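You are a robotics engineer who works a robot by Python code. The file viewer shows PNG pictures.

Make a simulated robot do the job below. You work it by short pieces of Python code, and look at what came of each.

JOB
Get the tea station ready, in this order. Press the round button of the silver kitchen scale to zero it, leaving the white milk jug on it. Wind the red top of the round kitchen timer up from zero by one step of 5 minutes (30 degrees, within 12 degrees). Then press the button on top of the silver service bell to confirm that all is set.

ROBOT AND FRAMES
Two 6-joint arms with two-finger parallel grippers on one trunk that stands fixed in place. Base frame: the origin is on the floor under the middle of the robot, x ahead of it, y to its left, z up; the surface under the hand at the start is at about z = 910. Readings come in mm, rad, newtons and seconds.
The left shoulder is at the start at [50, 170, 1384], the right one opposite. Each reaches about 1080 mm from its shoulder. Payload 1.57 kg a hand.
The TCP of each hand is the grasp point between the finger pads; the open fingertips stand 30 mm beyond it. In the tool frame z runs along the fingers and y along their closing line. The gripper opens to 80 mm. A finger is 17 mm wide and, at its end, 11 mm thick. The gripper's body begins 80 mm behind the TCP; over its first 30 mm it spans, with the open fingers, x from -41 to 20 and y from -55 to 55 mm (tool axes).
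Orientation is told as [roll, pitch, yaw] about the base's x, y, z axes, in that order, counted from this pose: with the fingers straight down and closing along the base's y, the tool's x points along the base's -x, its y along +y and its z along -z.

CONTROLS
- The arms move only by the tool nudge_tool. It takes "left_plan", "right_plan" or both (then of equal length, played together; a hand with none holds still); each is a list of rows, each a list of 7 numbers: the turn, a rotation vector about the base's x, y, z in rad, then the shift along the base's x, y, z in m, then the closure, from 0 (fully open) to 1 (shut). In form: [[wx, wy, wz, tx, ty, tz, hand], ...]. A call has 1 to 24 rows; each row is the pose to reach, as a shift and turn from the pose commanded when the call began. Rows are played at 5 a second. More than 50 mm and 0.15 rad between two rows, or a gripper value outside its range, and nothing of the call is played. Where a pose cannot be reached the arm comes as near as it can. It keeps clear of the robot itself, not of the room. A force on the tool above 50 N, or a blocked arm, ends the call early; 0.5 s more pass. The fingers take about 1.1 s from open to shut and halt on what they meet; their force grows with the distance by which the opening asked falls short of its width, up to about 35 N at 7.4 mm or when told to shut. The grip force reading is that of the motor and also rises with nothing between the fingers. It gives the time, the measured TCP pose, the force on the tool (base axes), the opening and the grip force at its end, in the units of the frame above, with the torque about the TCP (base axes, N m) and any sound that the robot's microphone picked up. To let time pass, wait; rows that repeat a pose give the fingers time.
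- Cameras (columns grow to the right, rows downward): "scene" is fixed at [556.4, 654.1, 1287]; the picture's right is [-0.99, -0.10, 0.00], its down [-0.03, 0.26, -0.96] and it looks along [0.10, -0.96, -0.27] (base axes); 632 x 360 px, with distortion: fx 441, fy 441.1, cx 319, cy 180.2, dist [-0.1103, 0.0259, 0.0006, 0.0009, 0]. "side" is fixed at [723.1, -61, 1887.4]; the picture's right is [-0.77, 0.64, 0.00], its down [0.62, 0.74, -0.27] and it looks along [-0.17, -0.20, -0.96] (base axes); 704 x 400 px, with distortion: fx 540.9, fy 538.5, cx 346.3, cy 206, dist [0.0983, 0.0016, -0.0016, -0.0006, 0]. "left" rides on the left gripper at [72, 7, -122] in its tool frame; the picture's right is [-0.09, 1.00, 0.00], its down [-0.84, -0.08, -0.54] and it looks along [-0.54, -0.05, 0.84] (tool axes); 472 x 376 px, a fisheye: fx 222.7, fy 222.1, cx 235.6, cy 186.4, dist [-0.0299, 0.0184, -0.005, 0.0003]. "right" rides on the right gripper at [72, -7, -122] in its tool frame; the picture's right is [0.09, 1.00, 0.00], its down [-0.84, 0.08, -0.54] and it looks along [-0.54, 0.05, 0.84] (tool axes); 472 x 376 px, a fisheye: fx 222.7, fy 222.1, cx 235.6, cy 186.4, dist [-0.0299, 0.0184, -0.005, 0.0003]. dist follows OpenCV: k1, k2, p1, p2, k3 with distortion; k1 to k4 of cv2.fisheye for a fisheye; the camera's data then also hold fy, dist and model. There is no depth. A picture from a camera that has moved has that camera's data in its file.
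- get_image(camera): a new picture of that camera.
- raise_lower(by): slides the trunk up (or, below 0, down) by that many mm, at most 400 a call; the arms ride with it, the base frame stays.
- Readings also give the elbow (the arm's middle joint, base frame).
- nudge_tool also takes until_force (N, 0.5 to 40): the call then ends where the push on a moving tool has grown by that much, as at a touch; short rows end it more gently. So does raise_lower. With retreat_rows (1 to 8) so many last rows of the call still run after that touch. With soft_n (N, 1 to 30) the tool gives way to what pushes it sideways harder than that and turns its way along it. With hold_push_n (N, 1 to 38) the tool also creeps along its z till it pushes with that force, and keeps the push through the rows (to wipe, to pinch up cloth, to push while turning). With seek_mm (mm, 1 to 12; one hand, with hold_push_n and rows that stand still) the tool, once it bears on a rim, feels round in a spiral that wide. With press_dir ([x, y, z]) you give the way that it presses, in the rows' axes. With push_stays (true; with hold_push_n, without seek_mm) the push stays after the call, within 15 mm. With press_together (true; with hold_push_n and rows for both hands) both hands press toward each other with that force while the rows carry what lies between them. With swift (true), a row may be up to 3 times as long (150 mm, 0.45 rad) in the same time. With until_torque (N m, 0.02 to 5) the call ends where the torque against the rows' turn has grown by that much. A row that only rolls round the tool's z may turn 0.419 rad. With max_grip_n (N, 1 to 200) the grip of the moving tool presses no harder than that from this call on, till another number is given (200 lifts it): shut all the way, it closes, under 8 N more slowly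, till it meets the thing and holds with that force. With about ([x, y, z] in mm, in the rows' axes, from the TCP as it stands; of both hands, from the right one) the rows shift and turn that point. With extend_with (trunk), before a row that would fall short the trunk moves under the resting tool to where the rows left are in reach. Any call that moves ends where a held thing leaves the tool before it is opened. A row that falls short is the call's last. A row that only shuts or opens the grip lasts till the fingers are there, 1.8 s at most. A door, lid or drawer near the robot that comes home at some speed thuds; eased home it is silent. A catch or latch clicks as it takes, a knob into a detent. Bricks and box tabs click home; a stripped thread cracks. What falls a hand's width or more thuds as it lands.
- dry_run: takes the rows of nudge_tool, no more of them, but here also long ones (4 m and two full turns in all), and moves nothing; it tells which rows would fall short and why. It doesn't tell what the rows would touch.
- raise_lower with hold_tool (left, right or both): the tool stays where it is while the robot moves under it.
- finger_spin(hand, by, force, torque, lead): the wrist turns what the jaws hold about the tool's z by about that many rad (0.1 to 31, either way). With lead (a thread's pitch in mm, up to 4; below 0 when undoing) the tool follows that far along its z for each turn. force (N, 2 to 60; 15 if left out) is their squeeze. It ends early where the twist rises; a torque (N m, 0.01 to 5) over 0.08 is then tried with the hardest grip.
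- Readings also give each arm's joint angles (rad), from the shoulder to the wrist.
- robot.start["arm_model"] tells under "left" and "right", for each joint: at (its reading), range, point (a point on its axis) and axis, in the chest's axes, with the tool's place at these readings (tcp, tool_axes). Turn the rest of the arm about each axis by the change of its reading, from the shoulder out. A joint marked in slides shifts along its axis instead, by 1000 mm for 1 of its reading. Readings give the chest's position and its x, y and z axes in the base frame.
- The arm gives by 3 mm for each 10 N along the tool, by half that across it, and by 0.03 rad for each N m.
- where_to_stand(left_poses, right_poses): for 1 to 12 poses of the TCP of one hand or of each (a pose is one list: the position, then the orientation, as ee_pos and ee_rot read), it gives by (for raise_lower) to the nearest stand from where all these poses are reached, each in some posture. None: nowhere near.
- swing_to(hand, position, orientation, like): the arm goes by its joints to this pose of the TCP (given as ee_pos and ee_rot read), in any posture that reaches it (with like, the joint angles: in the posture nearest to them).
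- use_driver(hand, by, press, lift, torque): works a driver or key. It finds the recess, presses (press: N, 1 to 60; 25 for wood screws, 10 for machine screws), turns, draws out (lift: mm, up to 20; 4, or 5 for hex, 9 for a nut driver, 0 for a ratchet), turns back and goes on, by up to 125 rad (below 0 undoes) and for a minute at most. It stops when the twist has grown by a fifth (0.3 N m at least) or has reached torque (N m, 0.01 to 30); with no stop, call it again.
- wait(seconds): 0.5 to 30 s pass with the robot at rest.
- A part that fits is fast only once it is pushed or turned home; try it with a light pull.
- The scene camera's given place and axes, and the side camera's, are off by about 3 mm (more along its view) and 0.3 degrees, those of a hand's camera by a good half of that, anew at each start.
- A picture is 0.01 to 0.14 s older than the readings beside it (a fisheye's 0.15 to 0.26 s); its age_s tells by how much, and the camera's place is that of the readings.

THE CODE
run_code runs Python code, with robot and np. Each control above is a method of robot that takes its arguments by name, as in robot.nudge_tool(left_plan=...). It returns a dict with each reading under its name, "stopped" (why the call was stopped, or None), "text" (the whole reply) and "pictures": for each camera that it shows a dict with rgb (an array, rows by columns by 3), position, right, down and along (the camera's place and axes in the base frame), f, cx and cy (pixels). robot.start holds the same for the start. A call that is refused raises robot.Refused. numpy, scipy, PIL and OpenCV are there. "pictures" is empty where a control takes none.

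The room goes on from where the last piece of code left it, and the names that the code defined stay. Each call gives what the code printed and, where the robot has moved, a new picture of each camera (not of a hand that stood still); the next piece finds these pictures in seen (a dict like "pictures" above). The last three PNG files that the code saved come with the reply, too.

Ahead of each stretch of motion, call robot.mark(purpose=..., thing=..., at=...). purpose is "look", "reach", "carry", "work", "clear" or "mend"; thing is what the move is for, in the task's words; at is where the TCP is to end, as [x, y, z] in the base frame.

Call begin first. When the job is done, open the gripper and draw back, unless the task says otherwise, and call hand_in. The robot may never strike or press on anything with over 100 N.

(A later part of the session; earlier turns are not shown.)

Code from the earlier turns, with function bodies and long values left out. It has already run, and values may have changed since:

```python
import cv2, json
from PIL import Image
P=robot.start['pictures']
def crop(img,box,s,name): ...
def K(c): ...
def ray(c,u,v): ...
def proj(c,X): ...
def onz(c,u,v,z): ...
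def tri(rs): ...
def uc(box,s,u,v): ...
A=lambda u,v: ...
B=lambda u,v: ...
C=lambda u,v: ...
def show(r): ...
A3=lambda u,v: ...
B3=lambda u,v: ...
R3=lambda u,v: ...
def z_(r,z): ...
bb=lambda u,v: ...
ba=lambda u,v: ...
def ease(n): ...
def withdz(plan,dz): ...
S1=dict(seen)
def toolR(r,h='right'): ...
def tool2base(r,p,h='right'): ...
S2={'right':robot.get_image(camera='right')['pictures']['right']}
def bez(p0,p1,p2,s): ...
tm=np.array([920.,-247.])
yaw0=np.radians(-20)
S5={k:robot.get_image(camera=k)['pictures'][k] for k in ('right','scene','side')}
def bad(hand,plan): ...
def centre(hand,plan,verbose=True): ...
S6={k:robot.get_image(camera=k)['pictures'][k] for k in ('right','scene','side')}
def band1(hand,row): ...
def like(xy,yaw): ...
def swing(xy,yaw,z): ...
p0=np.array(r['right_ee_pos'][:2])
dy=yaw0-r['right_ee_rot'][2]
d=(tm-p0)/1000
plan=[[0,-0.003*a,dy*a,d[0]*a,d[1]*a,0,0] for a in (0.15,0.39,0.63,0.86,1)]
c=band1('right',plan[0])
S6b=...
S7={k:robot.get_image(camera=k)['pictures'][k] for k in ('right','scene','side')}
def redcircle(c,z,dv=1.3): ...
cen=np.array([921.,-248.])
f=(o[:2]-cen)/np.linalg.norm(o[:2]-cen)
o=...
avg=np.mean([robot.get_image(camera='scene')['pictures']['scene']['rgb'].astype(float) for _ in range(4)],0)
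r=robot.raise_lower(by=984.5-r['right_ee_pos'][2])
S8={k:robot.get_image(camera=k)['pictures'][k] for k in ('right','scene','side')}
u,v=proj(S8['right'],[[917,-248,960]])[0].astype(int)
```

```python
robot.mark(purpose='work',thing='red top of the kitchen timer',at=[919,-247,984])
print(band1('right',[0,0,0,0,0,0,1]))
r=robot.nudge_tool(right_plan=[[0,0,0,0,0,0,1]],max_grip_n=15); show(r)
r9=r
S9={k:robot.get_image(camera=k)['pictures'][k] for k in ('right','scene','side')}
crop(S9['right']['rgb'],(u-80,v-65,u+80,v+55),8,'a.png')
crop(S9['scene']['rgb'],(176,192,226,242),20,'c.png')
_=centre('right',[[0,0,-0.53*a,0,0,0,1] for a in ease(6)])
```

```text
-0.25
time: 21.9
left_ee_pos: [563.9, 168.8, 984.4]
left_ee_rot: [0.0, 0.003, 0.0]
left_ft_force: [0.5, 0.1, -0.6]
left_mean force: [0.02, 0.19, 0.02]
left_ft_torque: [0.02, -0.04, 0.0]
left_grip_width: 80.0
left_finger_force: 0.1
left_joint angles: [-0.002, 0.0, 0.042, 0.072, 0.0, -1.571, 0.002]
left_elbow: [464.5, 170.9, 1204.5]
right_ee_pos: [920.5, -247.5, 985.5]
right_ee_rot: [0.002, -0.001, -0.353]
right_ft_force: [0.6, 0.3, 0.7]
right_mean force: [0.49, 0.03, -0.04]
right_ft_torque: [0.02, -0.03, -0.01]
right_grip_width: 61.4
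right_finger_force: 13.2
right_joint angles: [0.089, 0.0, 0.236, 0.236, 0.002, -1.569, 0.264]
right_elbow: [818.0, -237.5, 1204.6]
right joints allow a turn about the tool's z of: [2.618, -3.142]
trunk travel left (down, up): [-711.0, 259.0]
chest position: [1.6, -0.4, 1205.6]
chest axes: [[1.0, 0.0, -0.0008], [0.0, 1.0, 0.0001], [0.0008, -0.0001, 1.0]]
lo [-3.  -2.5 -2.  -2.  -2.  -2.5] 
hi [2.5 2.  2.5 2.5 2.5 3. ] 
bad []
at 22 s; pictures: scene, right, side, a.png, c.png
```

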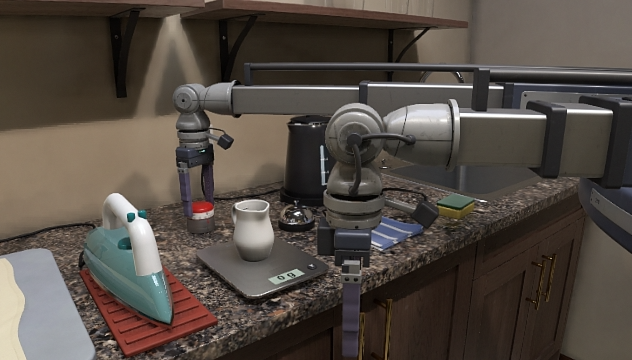

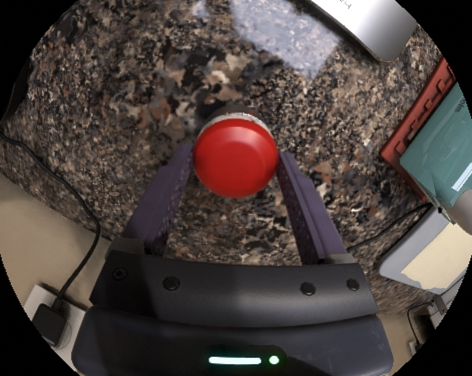

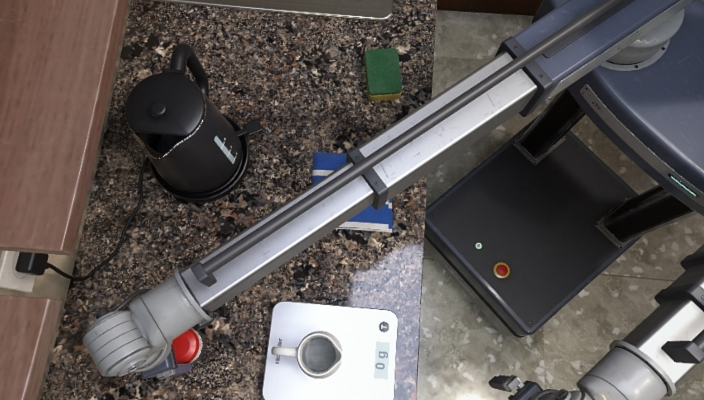

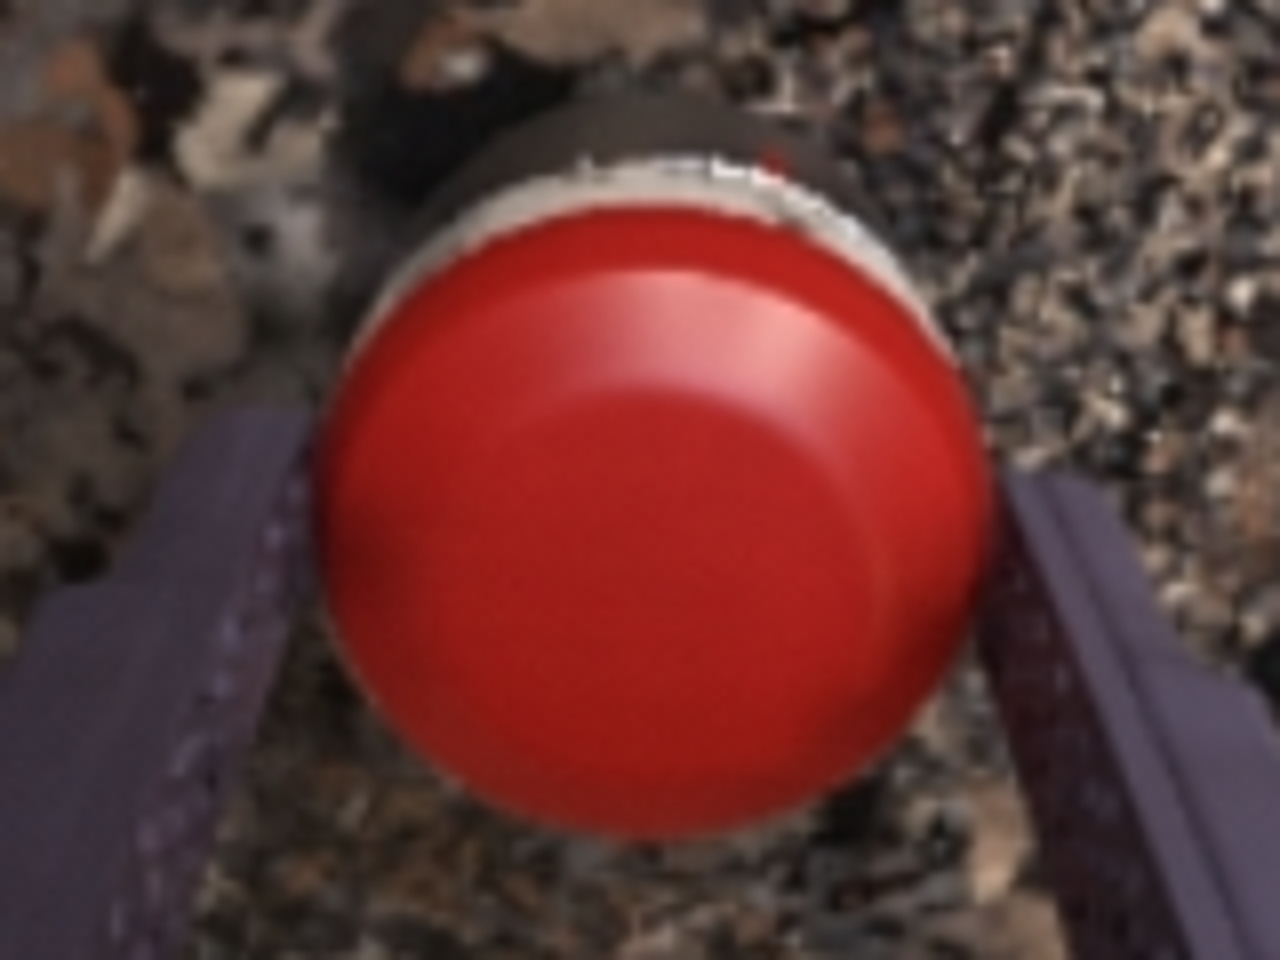

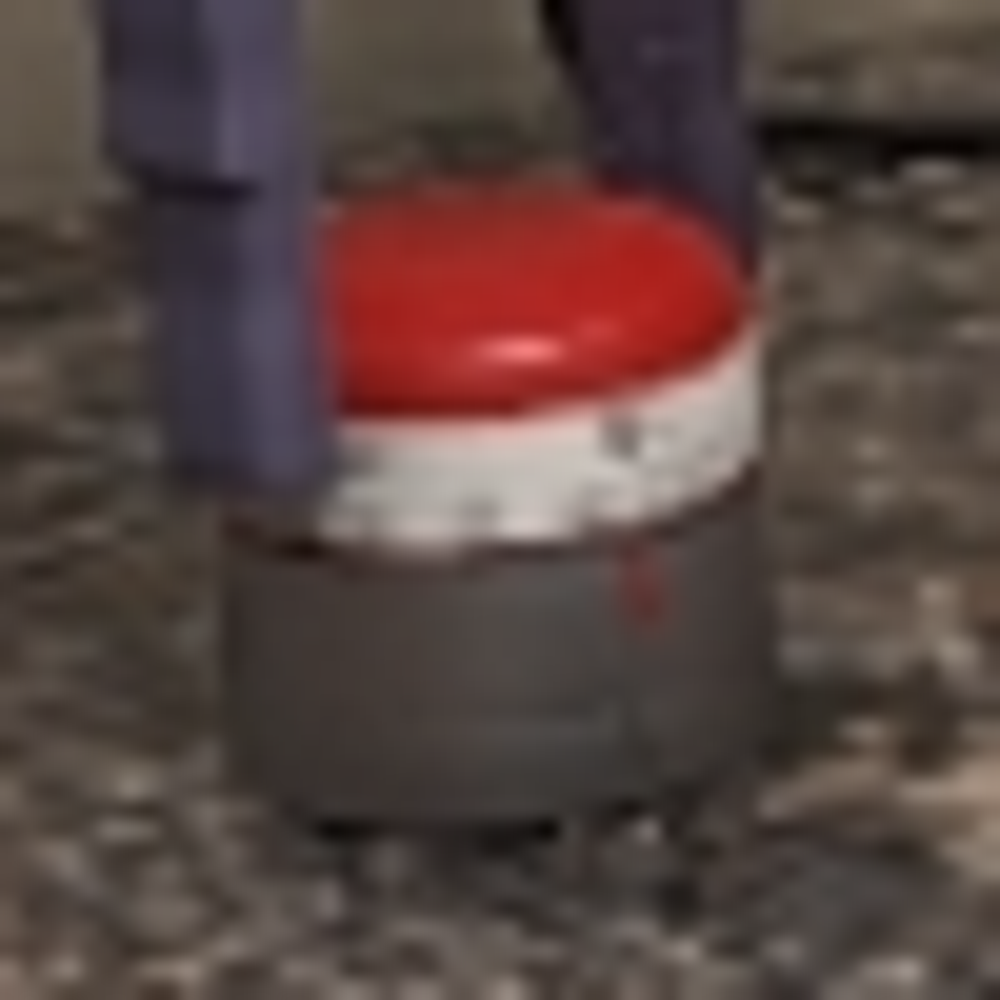

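```python
robot.mark(purpose='work',thing='red top of the kitchen timer',at=[919,-247,984])
r=robot.nudge_tool(right_plan=[[0,0,float(-0.535*a),0,0,-0.0003,1] for a in ease(7)],until_torque=0.25); show(r)
r10=r
S10={k:robot.get_image(camera=k)['pictures'][k] for k in ('right','scene','side')}
crop(S10['right']['rgb'],(u-80,v-65,u+80,v+55),8,'a.png')
crop(S10['scene']['rgb'],(176,192,226,242),20,'c.png')
```

```text
time: 23.7
left_ee_pos: [563.9, 168.8, 984.4]
left_ee_rot: [0.0, 0.003, 0.0]
left_ft_force: [-0.9, -0.3, -0.1]
left_ft_torque: [0.03, 0.0, -0.02]
left_grip_width: 80.0
left_finger_force: 0.2
left_joint angles: [-0.002, 0.0, 0.042, 0.072, 0.0, -1.571, 0.002]
left_elbow: [464.5, 170.9, 1204.5]
right_ee_pos: [920.4, -247.6, 985.5]
right_ee_rot: [0.002, -0.001, -0.886]
right_ft_force: [0.2, 0.1, 0.9]
right_ft_torque: [-0.03, 0.03, -0.01]
right_grip_width: 61.4
right_finger_force: 12.0
right_joint angles: [0.091, 0.0, 0.236, 0.236, 0.002, -1.569, 0.798]
right_elbow: [818.0, -237.5, 1204.6]
right joints allow a turn about the tool's z of: [2.094, -3.665]
trunk travel left (down, up): [-711.0, 259.0]
chest position: [1.6, -0.4, 1205.6]
chest axes: [[1.0, 0.0, -0.0008], [0.0, 1.0, 0.0001], [0.0008, -0.0001, 1.0]]
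at 24 s; pictures: scene, right, side, a.png, c.png
```

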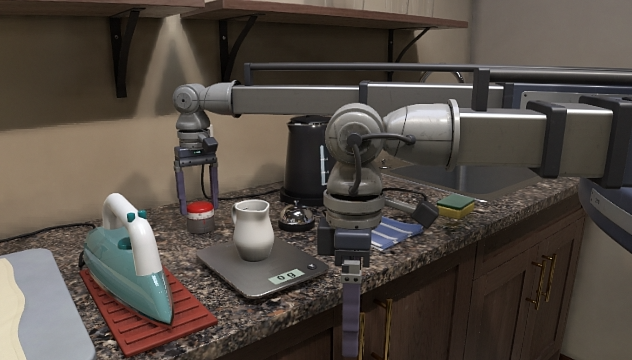

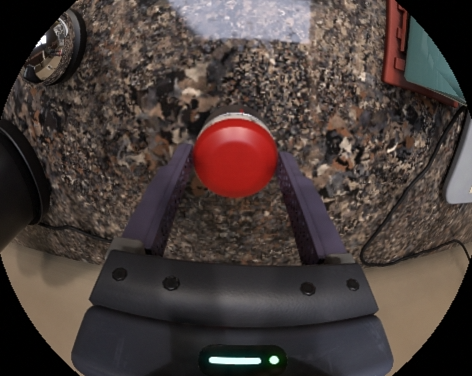

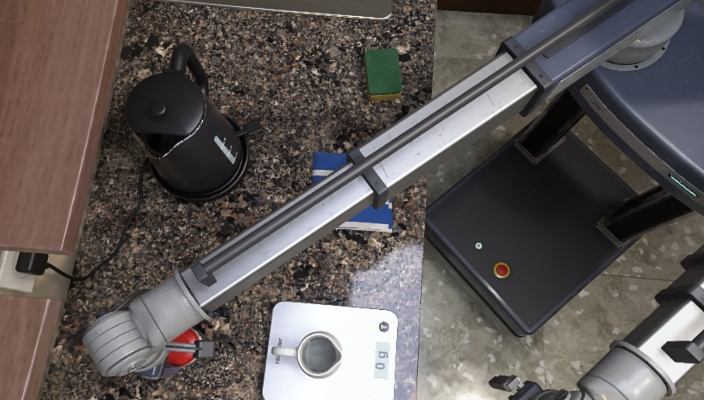

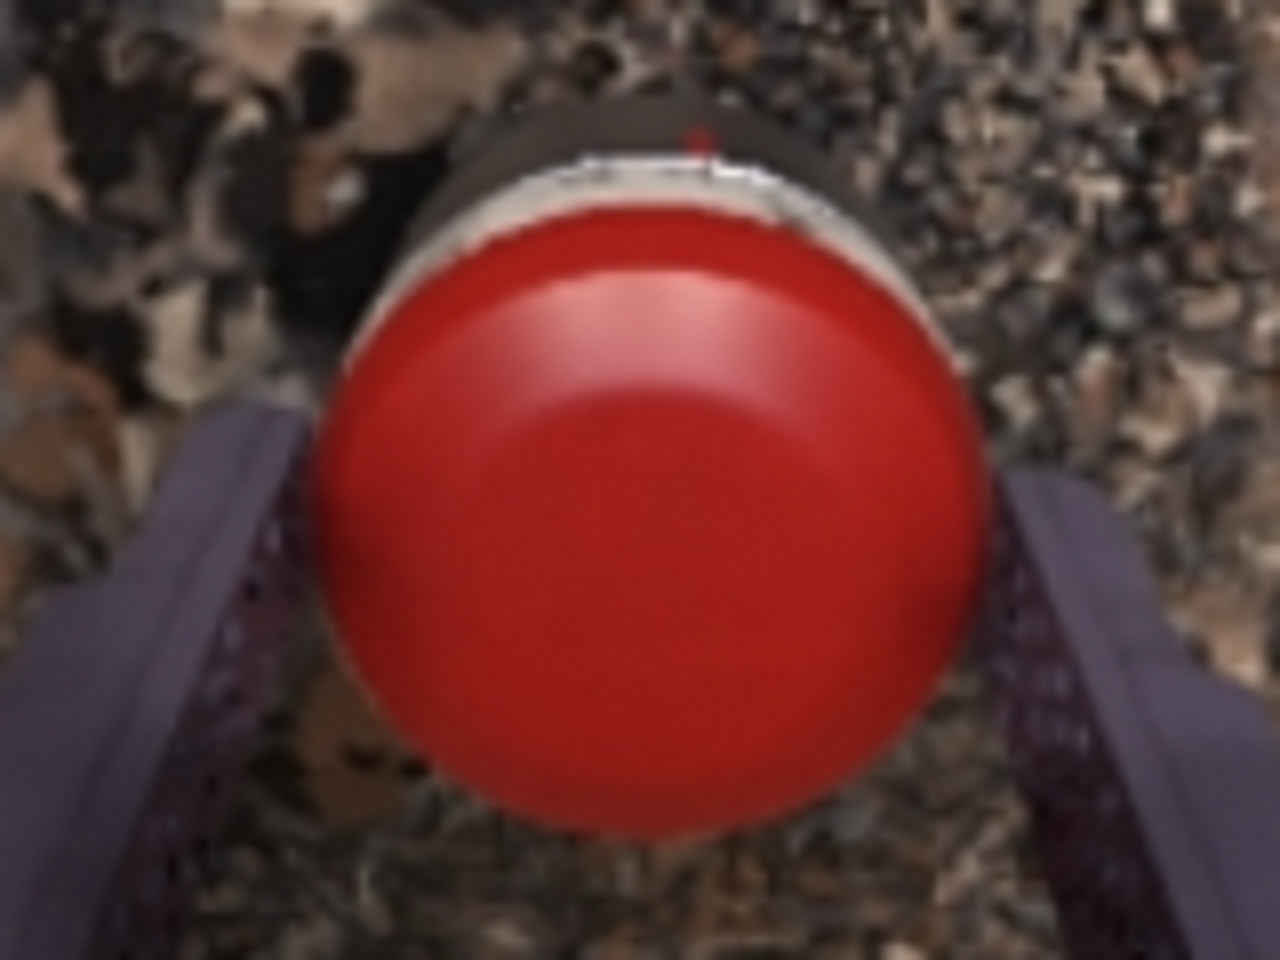

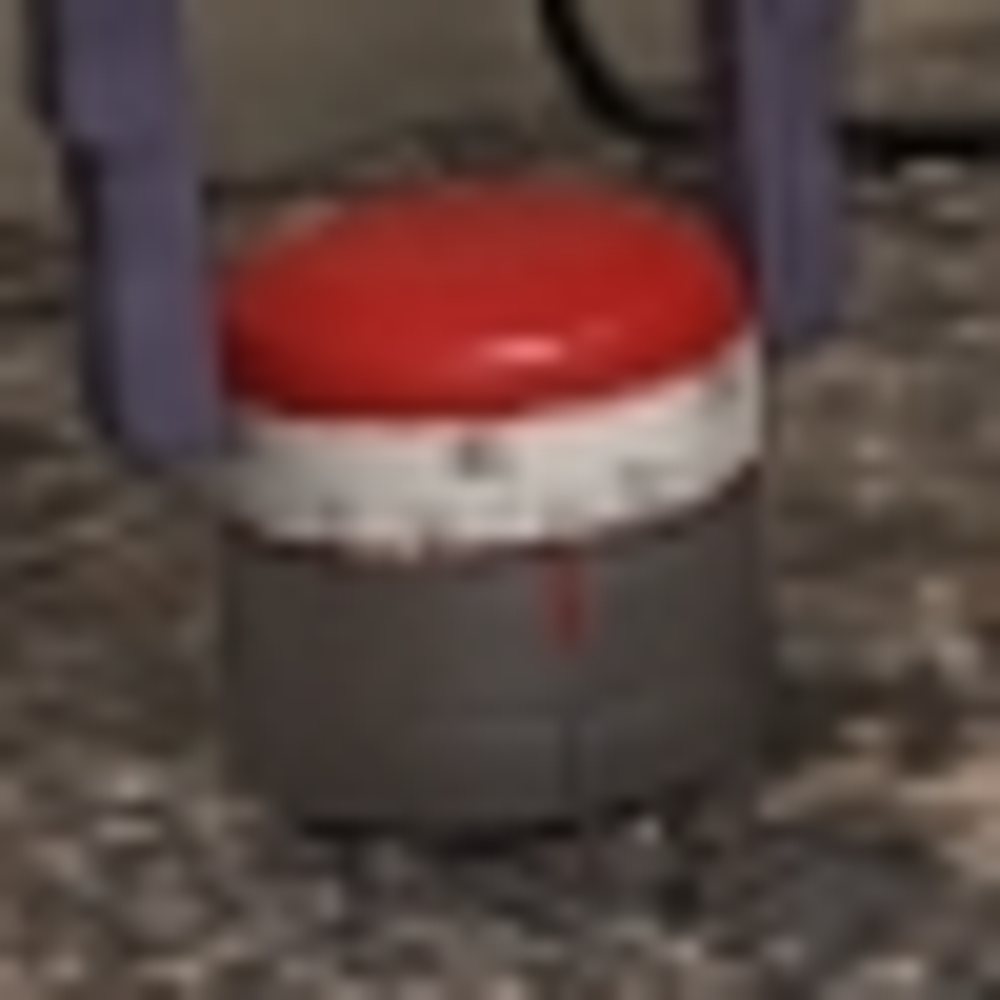

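```python
def ang_hand(c,uv,z):
    cen,_=redcircle(c,965,0)
    X=onz(c,*uc((u-80,v-65),8,*uv),z)[:2]-cen
    return round(float(np.degrees(np.arctan2(X[1],X[0]))),1),round(float(np.linalg.norm(X)),1)
print('before: pointer',ang_hand(S9['right'],(775,166),944),'zero',ang_hand(S9['right'],(792,220),960))
print('after: pointer',ang_hand(S10['right'],(700,143),944),'zero',ang_hand(S10['right'],(790,217),960))
robot.mark(purpose='work',thing='red top of the kitchen timer',at=[920,-247,983])
r=robot.raise_lower(by=-3,until_force=5); show(r)
```

```text
before: pointer (144.1, 31.5) zero (142.7, 30.9)
after: pointer (126.4, 31.9) zero (112.3, 31.1)
time: 24.6
left_ee_pos: [564.2, 168.8, 984.0]
left_ee_rot: [0.0, 0.003, 0.0]
left_ft_force: [-0.5, 0.5, -0.8]
left_ft_torque: [0.0, 0.03, 0.0]
left_grip_width: 80.0
left_finger_force: 0.0
left_joint angles: [-0.002, 0.0, 0.042, 0.072, 0.0, -1.571, 0.002]
left_elbow: [464.5, 170.9, 1204.5]
right_ee_pos: [920.0, -247.8, 985.4]
right_ee_rot: [0.004, -0.002, -0.886]
right_ft_force: [0.2, 0.6, 2.7]
right_ft_torque: [0.0, -0.03, 0.0]
right_grip_width: 61.4
right_finger_force: 12.9
right_joint angles: [0.091, 0.0, 0.236, 0.236, 0.003, -1.569, 0.796]
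right_elbow: [819.9, -241.7, 1203.9]
trunk travel left (down, up): [-710.0, 260.0]
chest position: [1.3, -0.3, 1205.2]
chest axes: [[1.0, 0.0, -0.0005], [0.0, 1.0, 0.0], [0.0005, 0.0, 1.0]]
stopped: the force on the tool changed by as much as was asked; the commanded pose is now the measured one
at 25 s; pictures: scene, side
```

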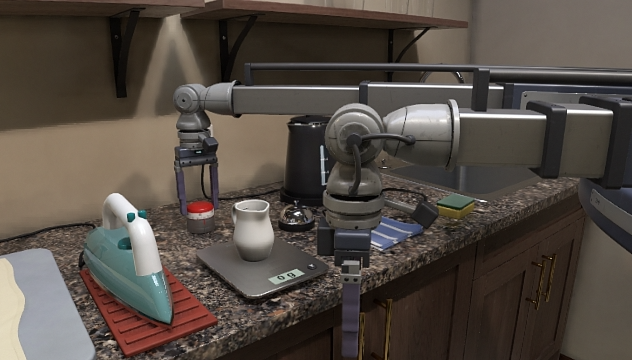

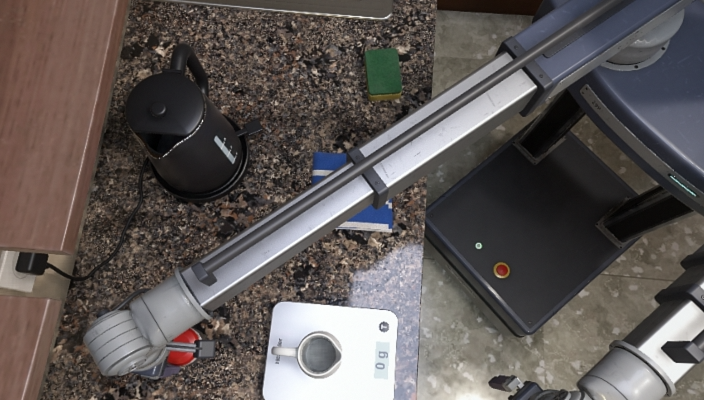

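```python
robot.mark(purpose='work',thing='red top of the kitchen timer',at=[920,-247,984])
try:
    r=robot.raise_lower(by=-1); show(r)
except robot.Refused as e: print(e)
_=centre('right',[[0,0,-0.3*a,0,0,0,1] for a in ease(5)])
```

```text
time: 25.1
left_ee_pos: [563.6, 168.8, 984.1]
left_ee_rot: [0.0, 0.003, 0.0]
left_ft_force: [0.6, 0.2, -0.5]
left_ft_torque: [0.02, -0.02, 0.02]
left_grip_width: 80.0
left_finger_force: 0.0
left_joint angles: [-0.002, 0.0, 0.042, 0.072, 0.0, -1.571, 0.002]
left_elbow: [464.5, 170.9, 1204.5]
right_ee_pos: [920.0, -247.8, 985.4]
right_ee_rot: [0.004, -0.001, -0.886]
right_ft_force: [0.8, 0.6, 3.3]
right_ft_torque: [0.06, -0.06, 0.03]
right_grip_width: 61.4
right_finger_force: 12.7
right_joint angles: [0.091, 0.0, 0.236, 0.236, 0.003, -1.569, 0.796]
right_elbow: [819.9, -241.7, 1203.9]
trunk travel left (down, up): [-709.0, 261.0]
chest position: [1.3, -0.3, 1205.2]
chest axes: [[1.0, 0.0, -0.0006], [0.0, 1.0, 0.0], [0.0006, 0.0, 1.0]]
lo [-3.  -3.  -2.5 -2.  -2.5] 
hi [2.5 2.5 2.5 3.  3. ] 
bad []
at 25 s; pictures: scene, side
```

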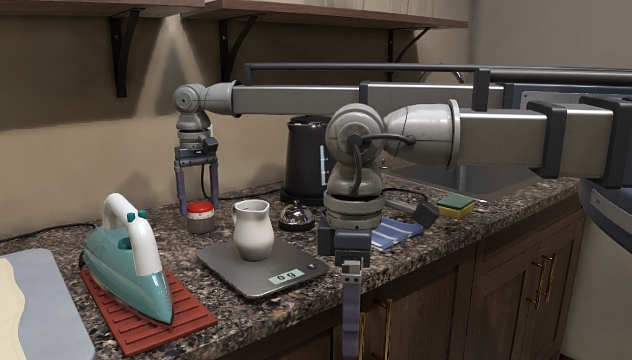

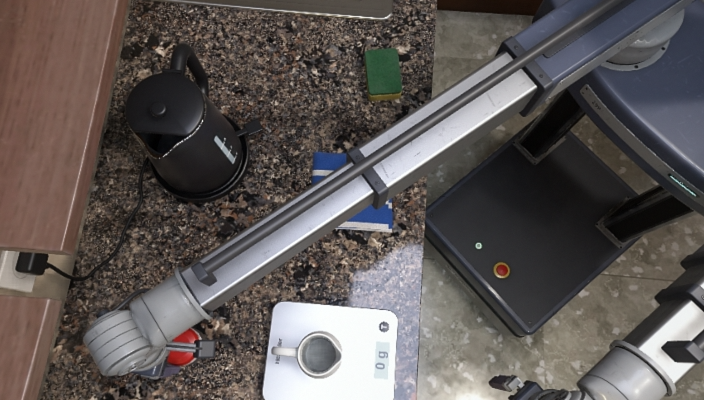

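```python
robot.mark(purpose='work',thing='red top of the kitchen timer',at=[920,-247,984])
r=robot.raise_lower(by=-1.5); print(r['right_ft_force'],r['right_ee_pos'])
if 3<r['right_ft_force'][2]<25:
    r=robot.nudge_tool(right_plan=[[0,0,float(-0.305*a),0,0,0,1] for a in ease(6)],until_torque=0.25); show(r)
r11=r
S11={k:robot.get_image(camera=k)['pictures'][k] for k in ('right','scene','side')}
crop(S11['right']['rgb'],(u-80,v-65,u+80,v+55),8,'a.png')
crop(S11['scene']['rgb'],(176,192,226,242),20,'c.png')
```

```text
[1.9, -0.9, 17.4] [919.3, -248.1, 982.2]
time: 27.2
left_ee_pos: [562.7, 169.5, 982.6]
left_ee_rot: [0.0, 0.001, 0.0]
left_ft_force: [0.0, -0.2, 0.3]
left_ft_torque: [-0.01, -0.02, 0.01]
left_grip_width: 80.0
left_finger_force: 0.2
left_joint angles: [-0.002, 0.0, 0.042, 0.072, 0.0, -1.571, 0.002]
left_elbow: [464.6, 170.4, 1204.4]
right_ee_pos: [918.3, -247.7, 981.5]
right_ee_rot: [0.008, -0.001, -1.186]
right_ft_force: [2.8, 0.4, 13.2]
right_ft_torque: [0.03, -0.06, 0.04]
right_grip_width: 61.4
right_finger_force: 12.9
right_joint angles: [0.091, 0.0, 0.236, 0.236, 0.002, -1.564, 1.098]
right_elbow: [817.6, -241.6, 1202.0]
right joints allow a turn about the tool's z of: [1.92, -4.014]
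trunk travel left (down, up): [-708.0, 262.0]
chest position: [-0.2, 0.7, 1201.3]
chest axes: [[1.0, 0.0, 0.0002], [0.0, 1.0, -0.0002], [-0.0002, 0.0002, 1.0]]
at 27 s; pictures: scene, right, side, a.png, c.png
```

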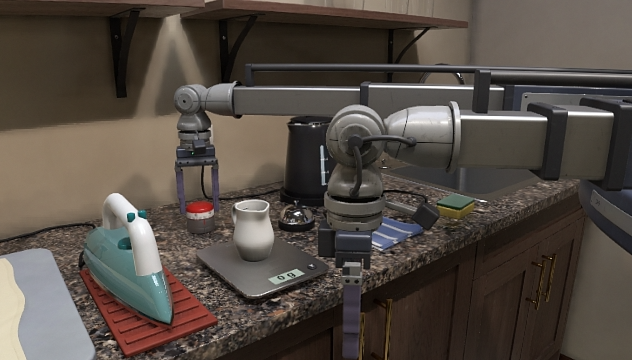

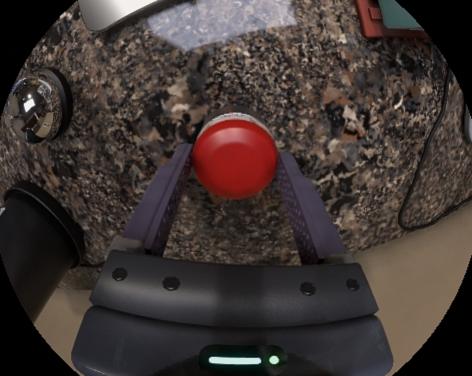

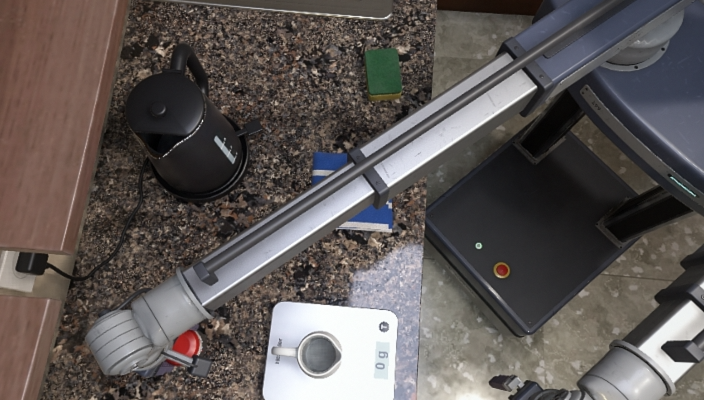

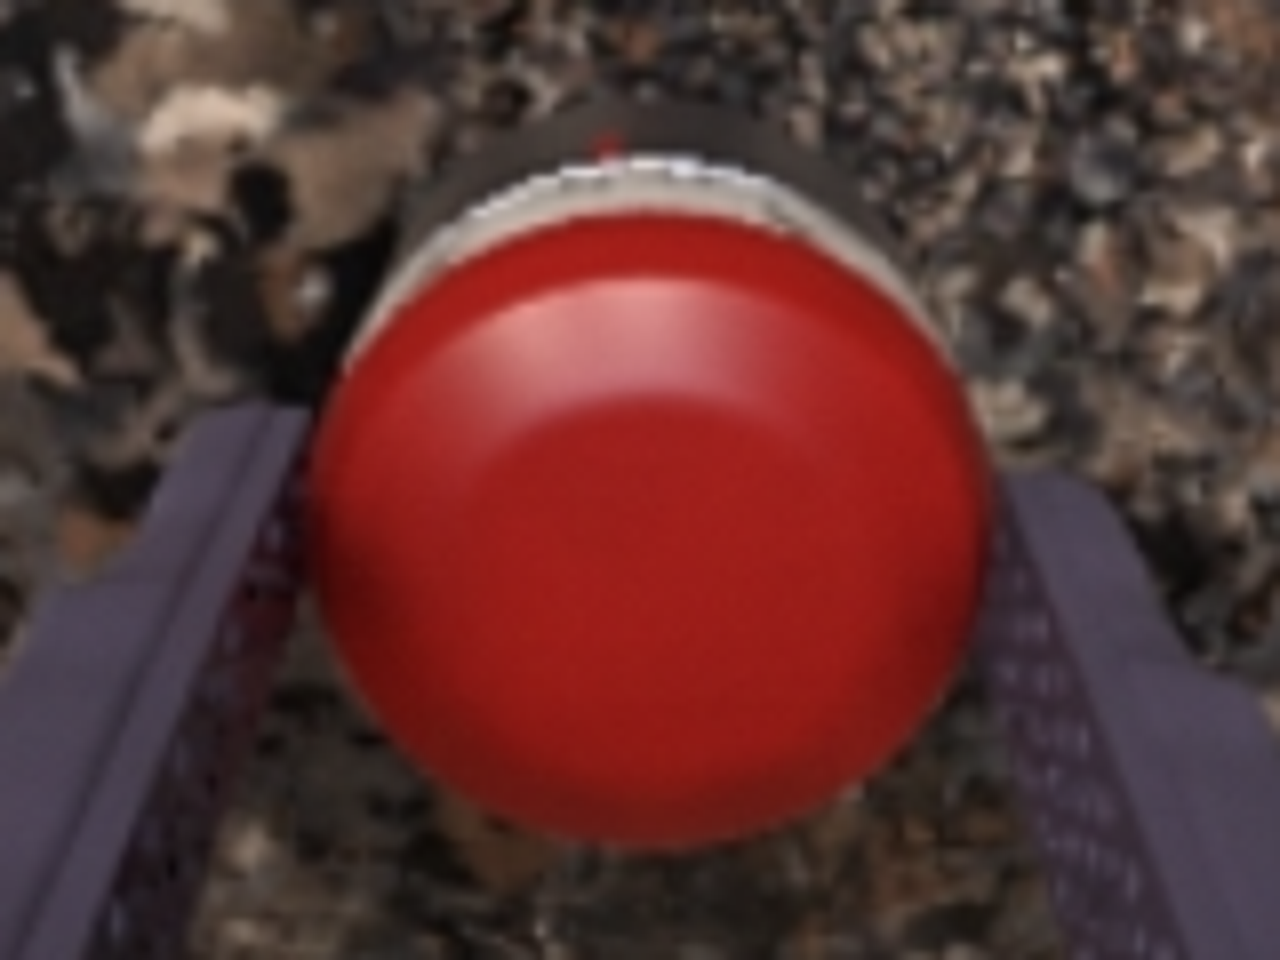

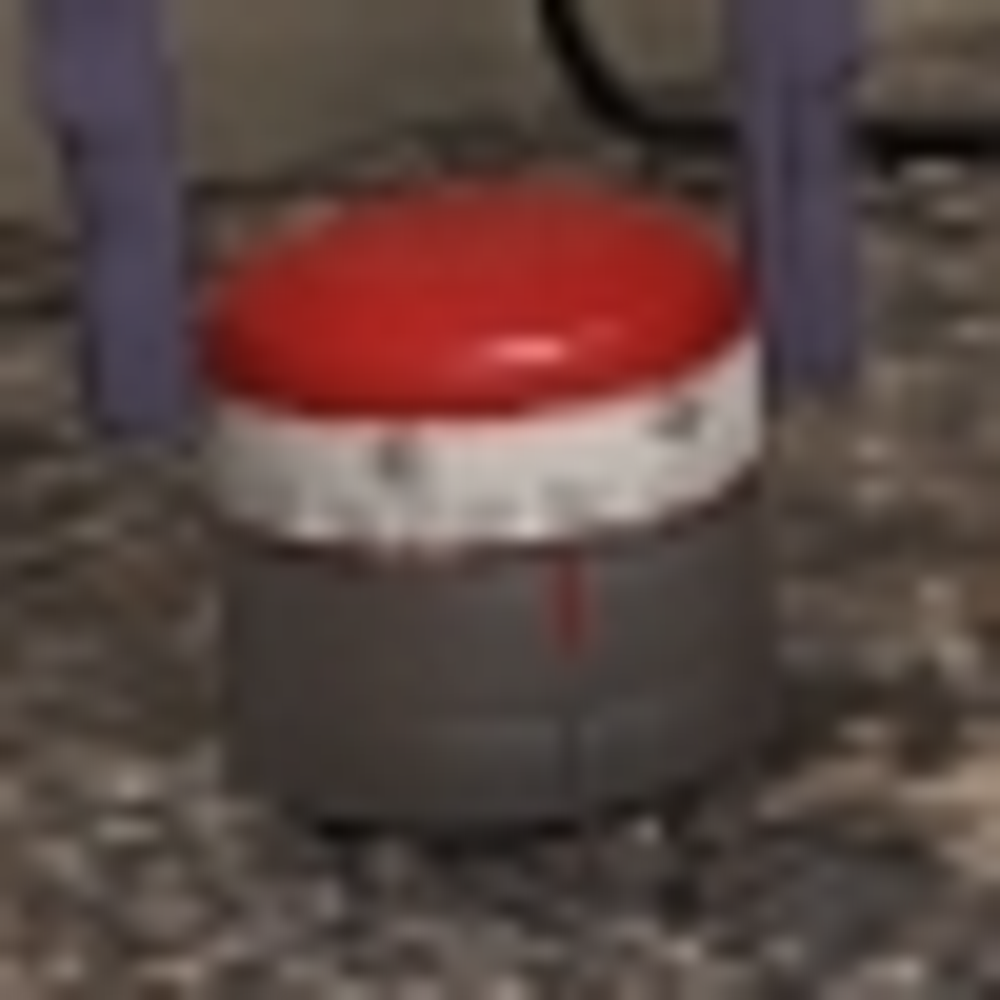

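```python
print('pointer',ang_hand(S11['right'],(610,146),944),'zero',ang_hand(S11['right'],(790,222),960))
robot.mark(purpose='clear',thing='red top of the kitchen timer',at=[919,-248,1035])
r=robot.nudge_tool(right_plan=[[0,0,0,0,0,0,0]]); show(r)
if r['right_grip_width']>75:
    r=robot.raise_lower(by=1035-r['right_ee_pos'][2]); show(r)
r12=r
S12={k:robot.get_image(camera=k)['pictures'][k] for k in ('right','scene','side')}
crop(S12['scene']['rgb'],(176,192,226,242),20,'c.png')
def bellview(cams,bx,name,w=40,s=6):
    tiles=[]
    for c in cams:
        uu,vv=proj(c,[[bx[0],bx[1],945]])[0].astype(int); box=(uu-w,vv-w,uu+w,vv+w)
        im=np.array(Image.fromarray(c['rgb']).crop(box).resize((2*w*s,2*w*s),Image.BICUBIC))
        t=np.linspace(0,2*np.pi,24,endpoint=False)
        pts=np.r_[np.c_[bx[0]+42*np.cos(t),bx[1]+42*np.sin(t),np.full(24,912)],np.c_[bx[0]+6*np.cos(t[::4]),bx[1]+6*np.sin(t[::4]),np.full(6,bx[2])]]
        for a,b in proj(c,pts):
            if c['model']=='fisheye': b-=1.3
            cv2.circle(im,(int((a-box[0]+.5)*s),int((b-box[1]+.5)*s)),1,(0,255,0),-1)
        tiles.append(im)
    Image.fromarray(np.vstack([np.hstack(tiles[i:i+3]) for i in range(0,len(tiles),3)])).save(name)
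bellview([S2['right'],S5['right'],S6['right'],S11['right'],S12['right'],P['side']],[706,-295,974],'a.png')
```

```text
pointer (123.7, 31.7) zero (95.0, 31.0)
time: 28.5
left_ee_pos: [564.6, 169.8, 981.5]
left_ee_rot: [0.0, 0.003, 0.0]
left_ft_force: [-0.3, -0.6, 0.2]
left_mean force: [-0.05, -0.41, 0.08]
left_ft_torque: [-0.02, 0.01, -0.02]
left_grip_width: 80.0
left_finger_force: 0.0
left_joint angles: [-0.002, 0.0, 0.042, 0.072, 0.0, -1.571, 0.002]
left_elbow: [464.6, 170.4, 1204.4]
right_ee_pos: [919.1, -248.0, 982.3]
right_ee_rot: [0.005, -0.002, -1.189]
right_ft_force: [0.4, -1.0, 0.3]
right_mean force: [0.0, -0.07, 5.15]
right_ft_torque: [-0.02, -0.01, 0.02]
right_grip_width: 80.0
right_finger_force: 0.1
right_joint angles: [0.091, 0.0, 0.236, 0.236, 0.002, -1.564, 1.1]
right_elbow: [817.6, -241.6, 1202.0]
right joints allow a turn about the tool's z of: [1.92, -4.014]
trunk travel left (down, up): [-708.0, 262.0]
chest position: [0.9, 0.2, 1201.7]
chest axes: [[1.0, 0.0, -0.0007], [0.0, 1.0, 0.0001], [0.0007, -0.0001, 1.0]]
time: 29.8
left_ee_pos: [565.1, 169.1, 1035.4]
left_ee_rot: [0.0, 0.003, 0.0]
left_ft_force: [0.7, 0.1, -0.7]
left_ft_torque: [-0.01, -0.03, 0.03]
left_grip_width: 80.0
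left_finger_force: 0.0
left_joint angles: [-0.002, 0.0, 0.042, 0.072, 0.0, -1.571, 0.002]
left_elbow: [460.2, 168.0, 1254.8]
right_ee_pos: [920.4, -248.8, 1034.6]
right_ee_rot: [0.005, -0.002, -1.189]
right_ft_force: [-0.6, -1.4, 0.1]
right_ft_torque: [0.01, 0.0, 0.01]
right_grip_width: 80.0
right_finger_force: 0.1
right_joint angles: [0.091, 0.0, 0.236, 0.236, 0.002, -1.564, 1.1]
right_elbow: [816.8, -238.2, 1255.1]
trunk travel left (down, up): [-761.0, 209.0]
chest position: [1.0, 0.0, 1254.5]
chest axes: [[1.0, 0.0, -0.0009], [0.0, 1.0, 0.0001], [0.0009, -0.0001, 1.0]]
at 30 s; pictures: scene, right, left, side, c.png, a.png
```

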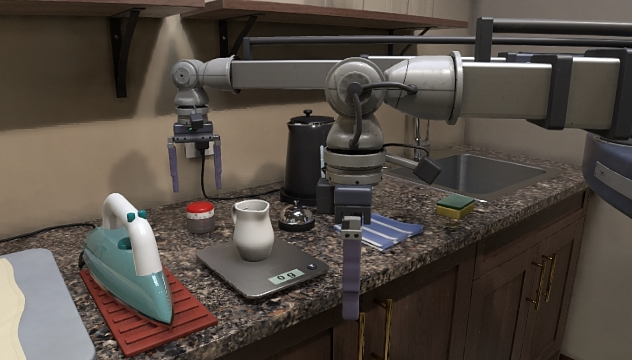

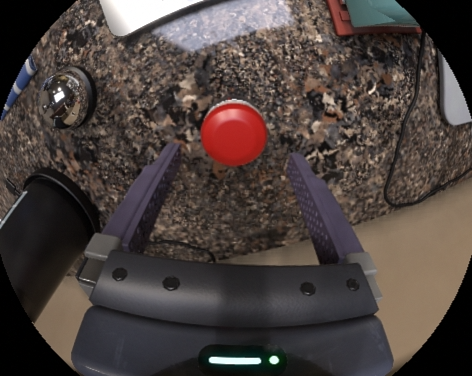

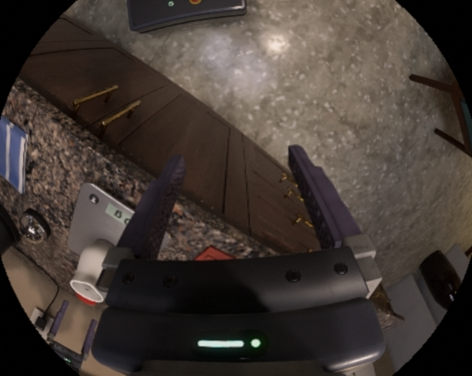

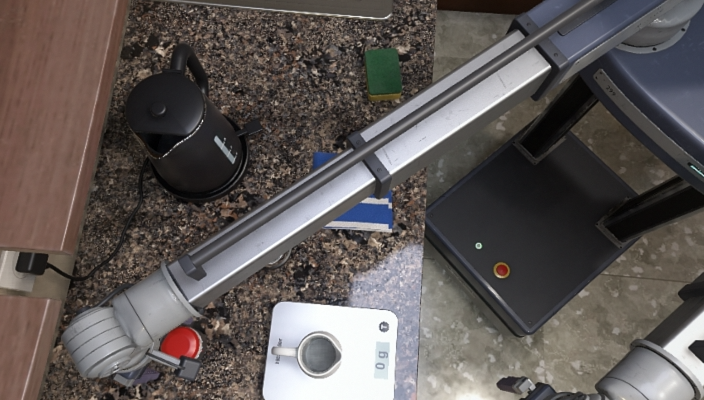

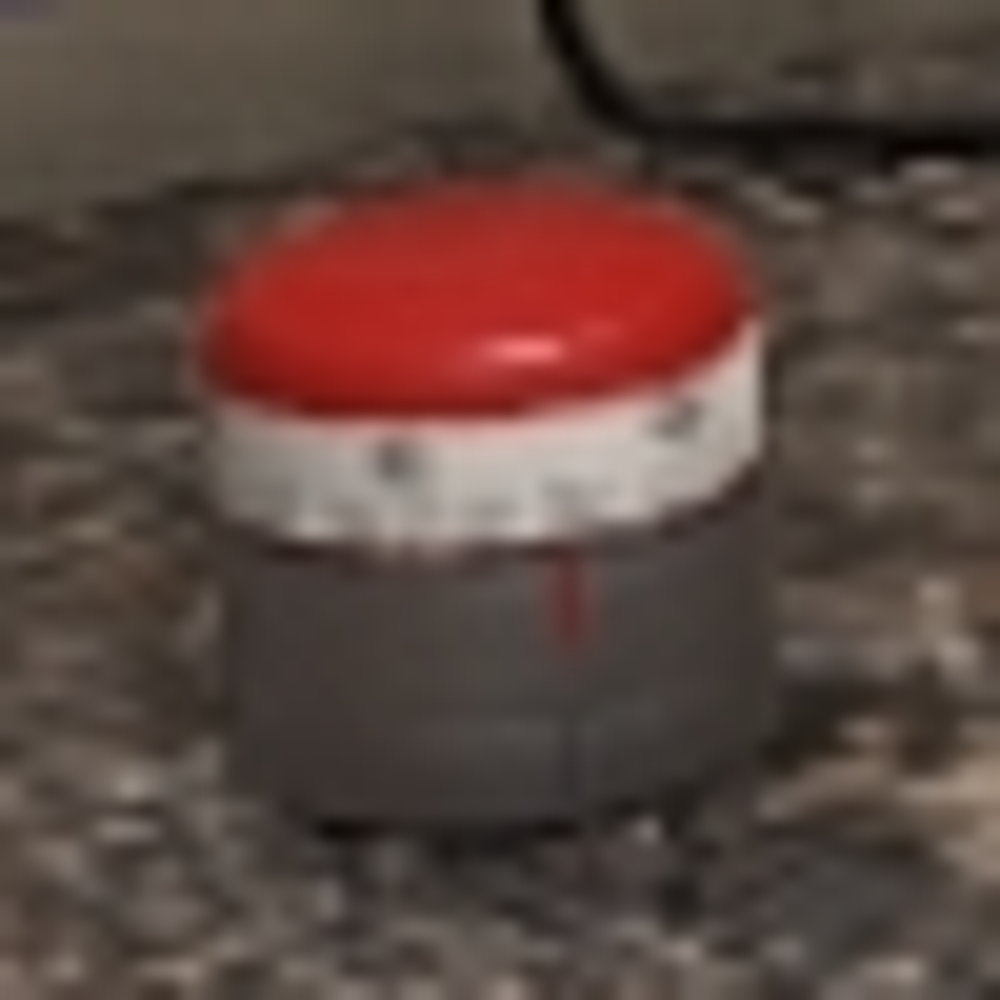

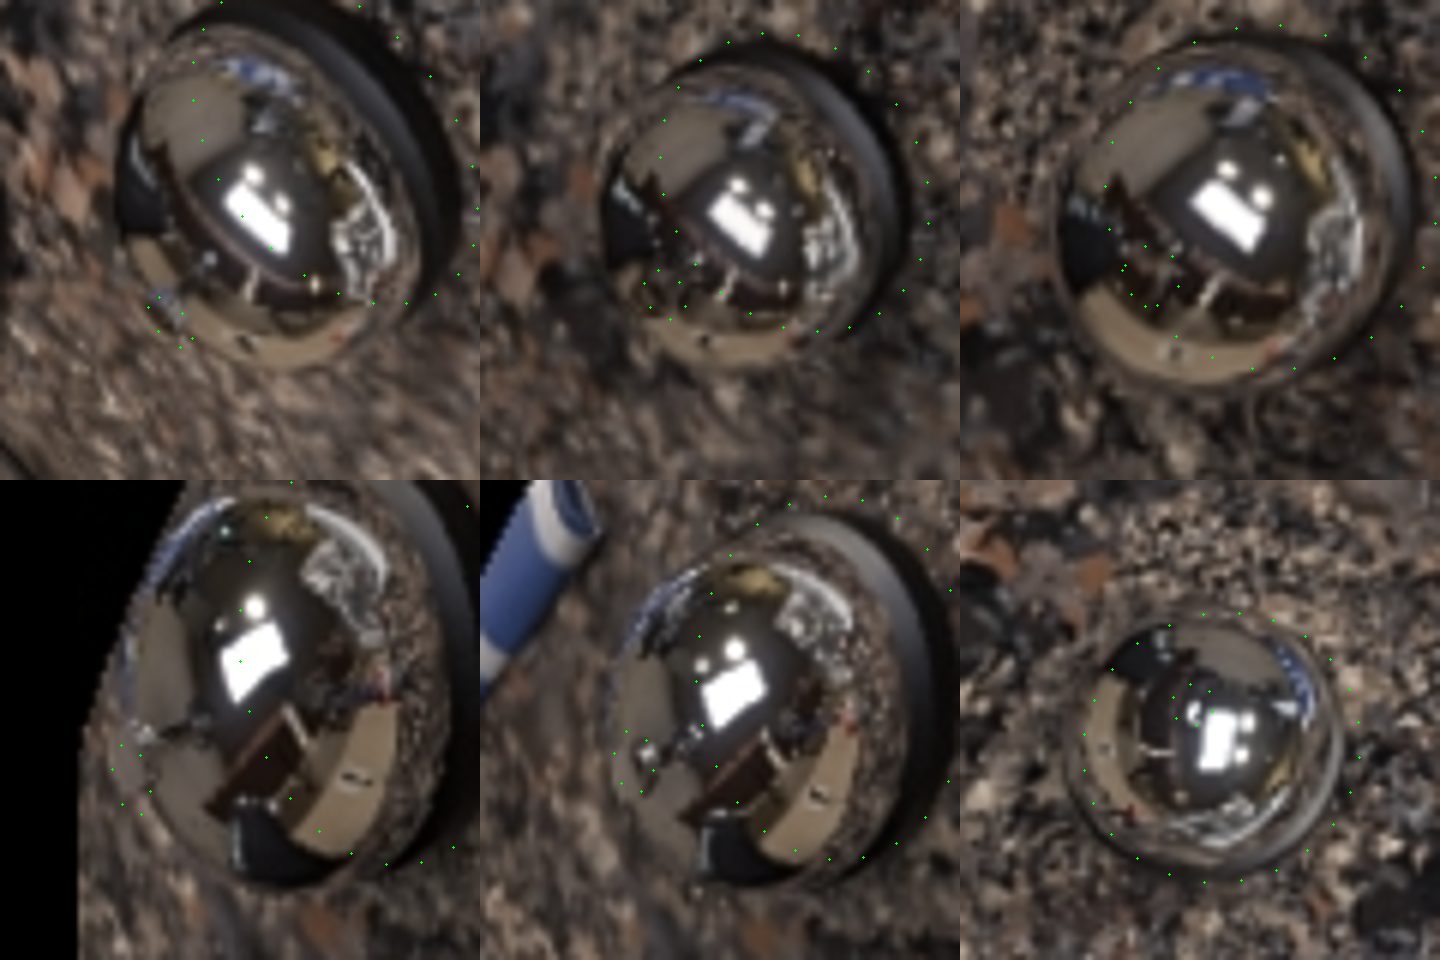

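```python
bell=np.array([706.,-296.])
p0=np.array(r['right_ee_pos'][:2]); d=(bell-p0)/1000; yb=r['right_ee_rot'][2]
plan=[[-0.004*a,0.002*a,0,d[0]*a,d[1]*a,0,1] for a in ease(7)]
c=band1('right',plan[0]); print(c)
robot.mark(purpose='reach',thing='button on top of the service bell',at=[706,-296,1035])
r=robot.nudge_tool(right_plan=withdz(plan,0.6*c)); show(r)
if r['stopped'] is None and np.linalg.norm(np.array(r['right_ee_pos'][:2])-bell)>5:
    r=swing(bell,yb,r['right_ee_pos'][2]); show(r)
r13=r
S13={k:robot.get_image(camera=k)['pictures'][k] for k in ('right','scene','side')}
bellview([S13['right'],S13['scene'],S13['side']],[*r['right_ee_pos'][:2],973],'a.png',w=55,s=6)
```

```text
-0.25
time: 31.9
left_ee_pos: [564.7, 169.0, 1035.7]
left_ee_rot: [0.0, 0.003, 0.0]
left_ft_force: [-0.7, -0.7, -0.1]
left_ft_torque: [-0.05, 0.0, -0.03]
left_grip_width: 80.0
left_finger_force: 0.1
left_joint angles: [-0.002, 0.0, 0.042, 0.072, 0.0, -1.571, 0.002]
left_elbow: [466.1, 170.5, 1257.3]
right_ee_pos: [704.1, -292.9, 1034.6]
right_ee_rot: [0.003, -0.006, -1.189]
right_ft_force: [-0.1, 0.5, -0.1]
right_ft_torque: [0.01, 0.01, 0.02]
right_grip_width: 43.9
right_finger_force: 0.1
right_joint angles: [0.185, 0.0, 0.133, 0.133, -0.003, -1.566, 1.004]
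right_elbow: [604.4, -270.5, 1254.3]
right joints allow a turn about the tool's z of: [1.92, -4.014]
trunk travel left (down, up): [-761.0, 209.0]
chest position: [0.9, -1.6, 1253.4]
chest axes: [[1.0, 0.0, -0.0005], [0.0, 1.0, 0.0001], [0.0005, -0.0001, 1.0]]
at 32 s; pictures: scene, right, side, a.png
```

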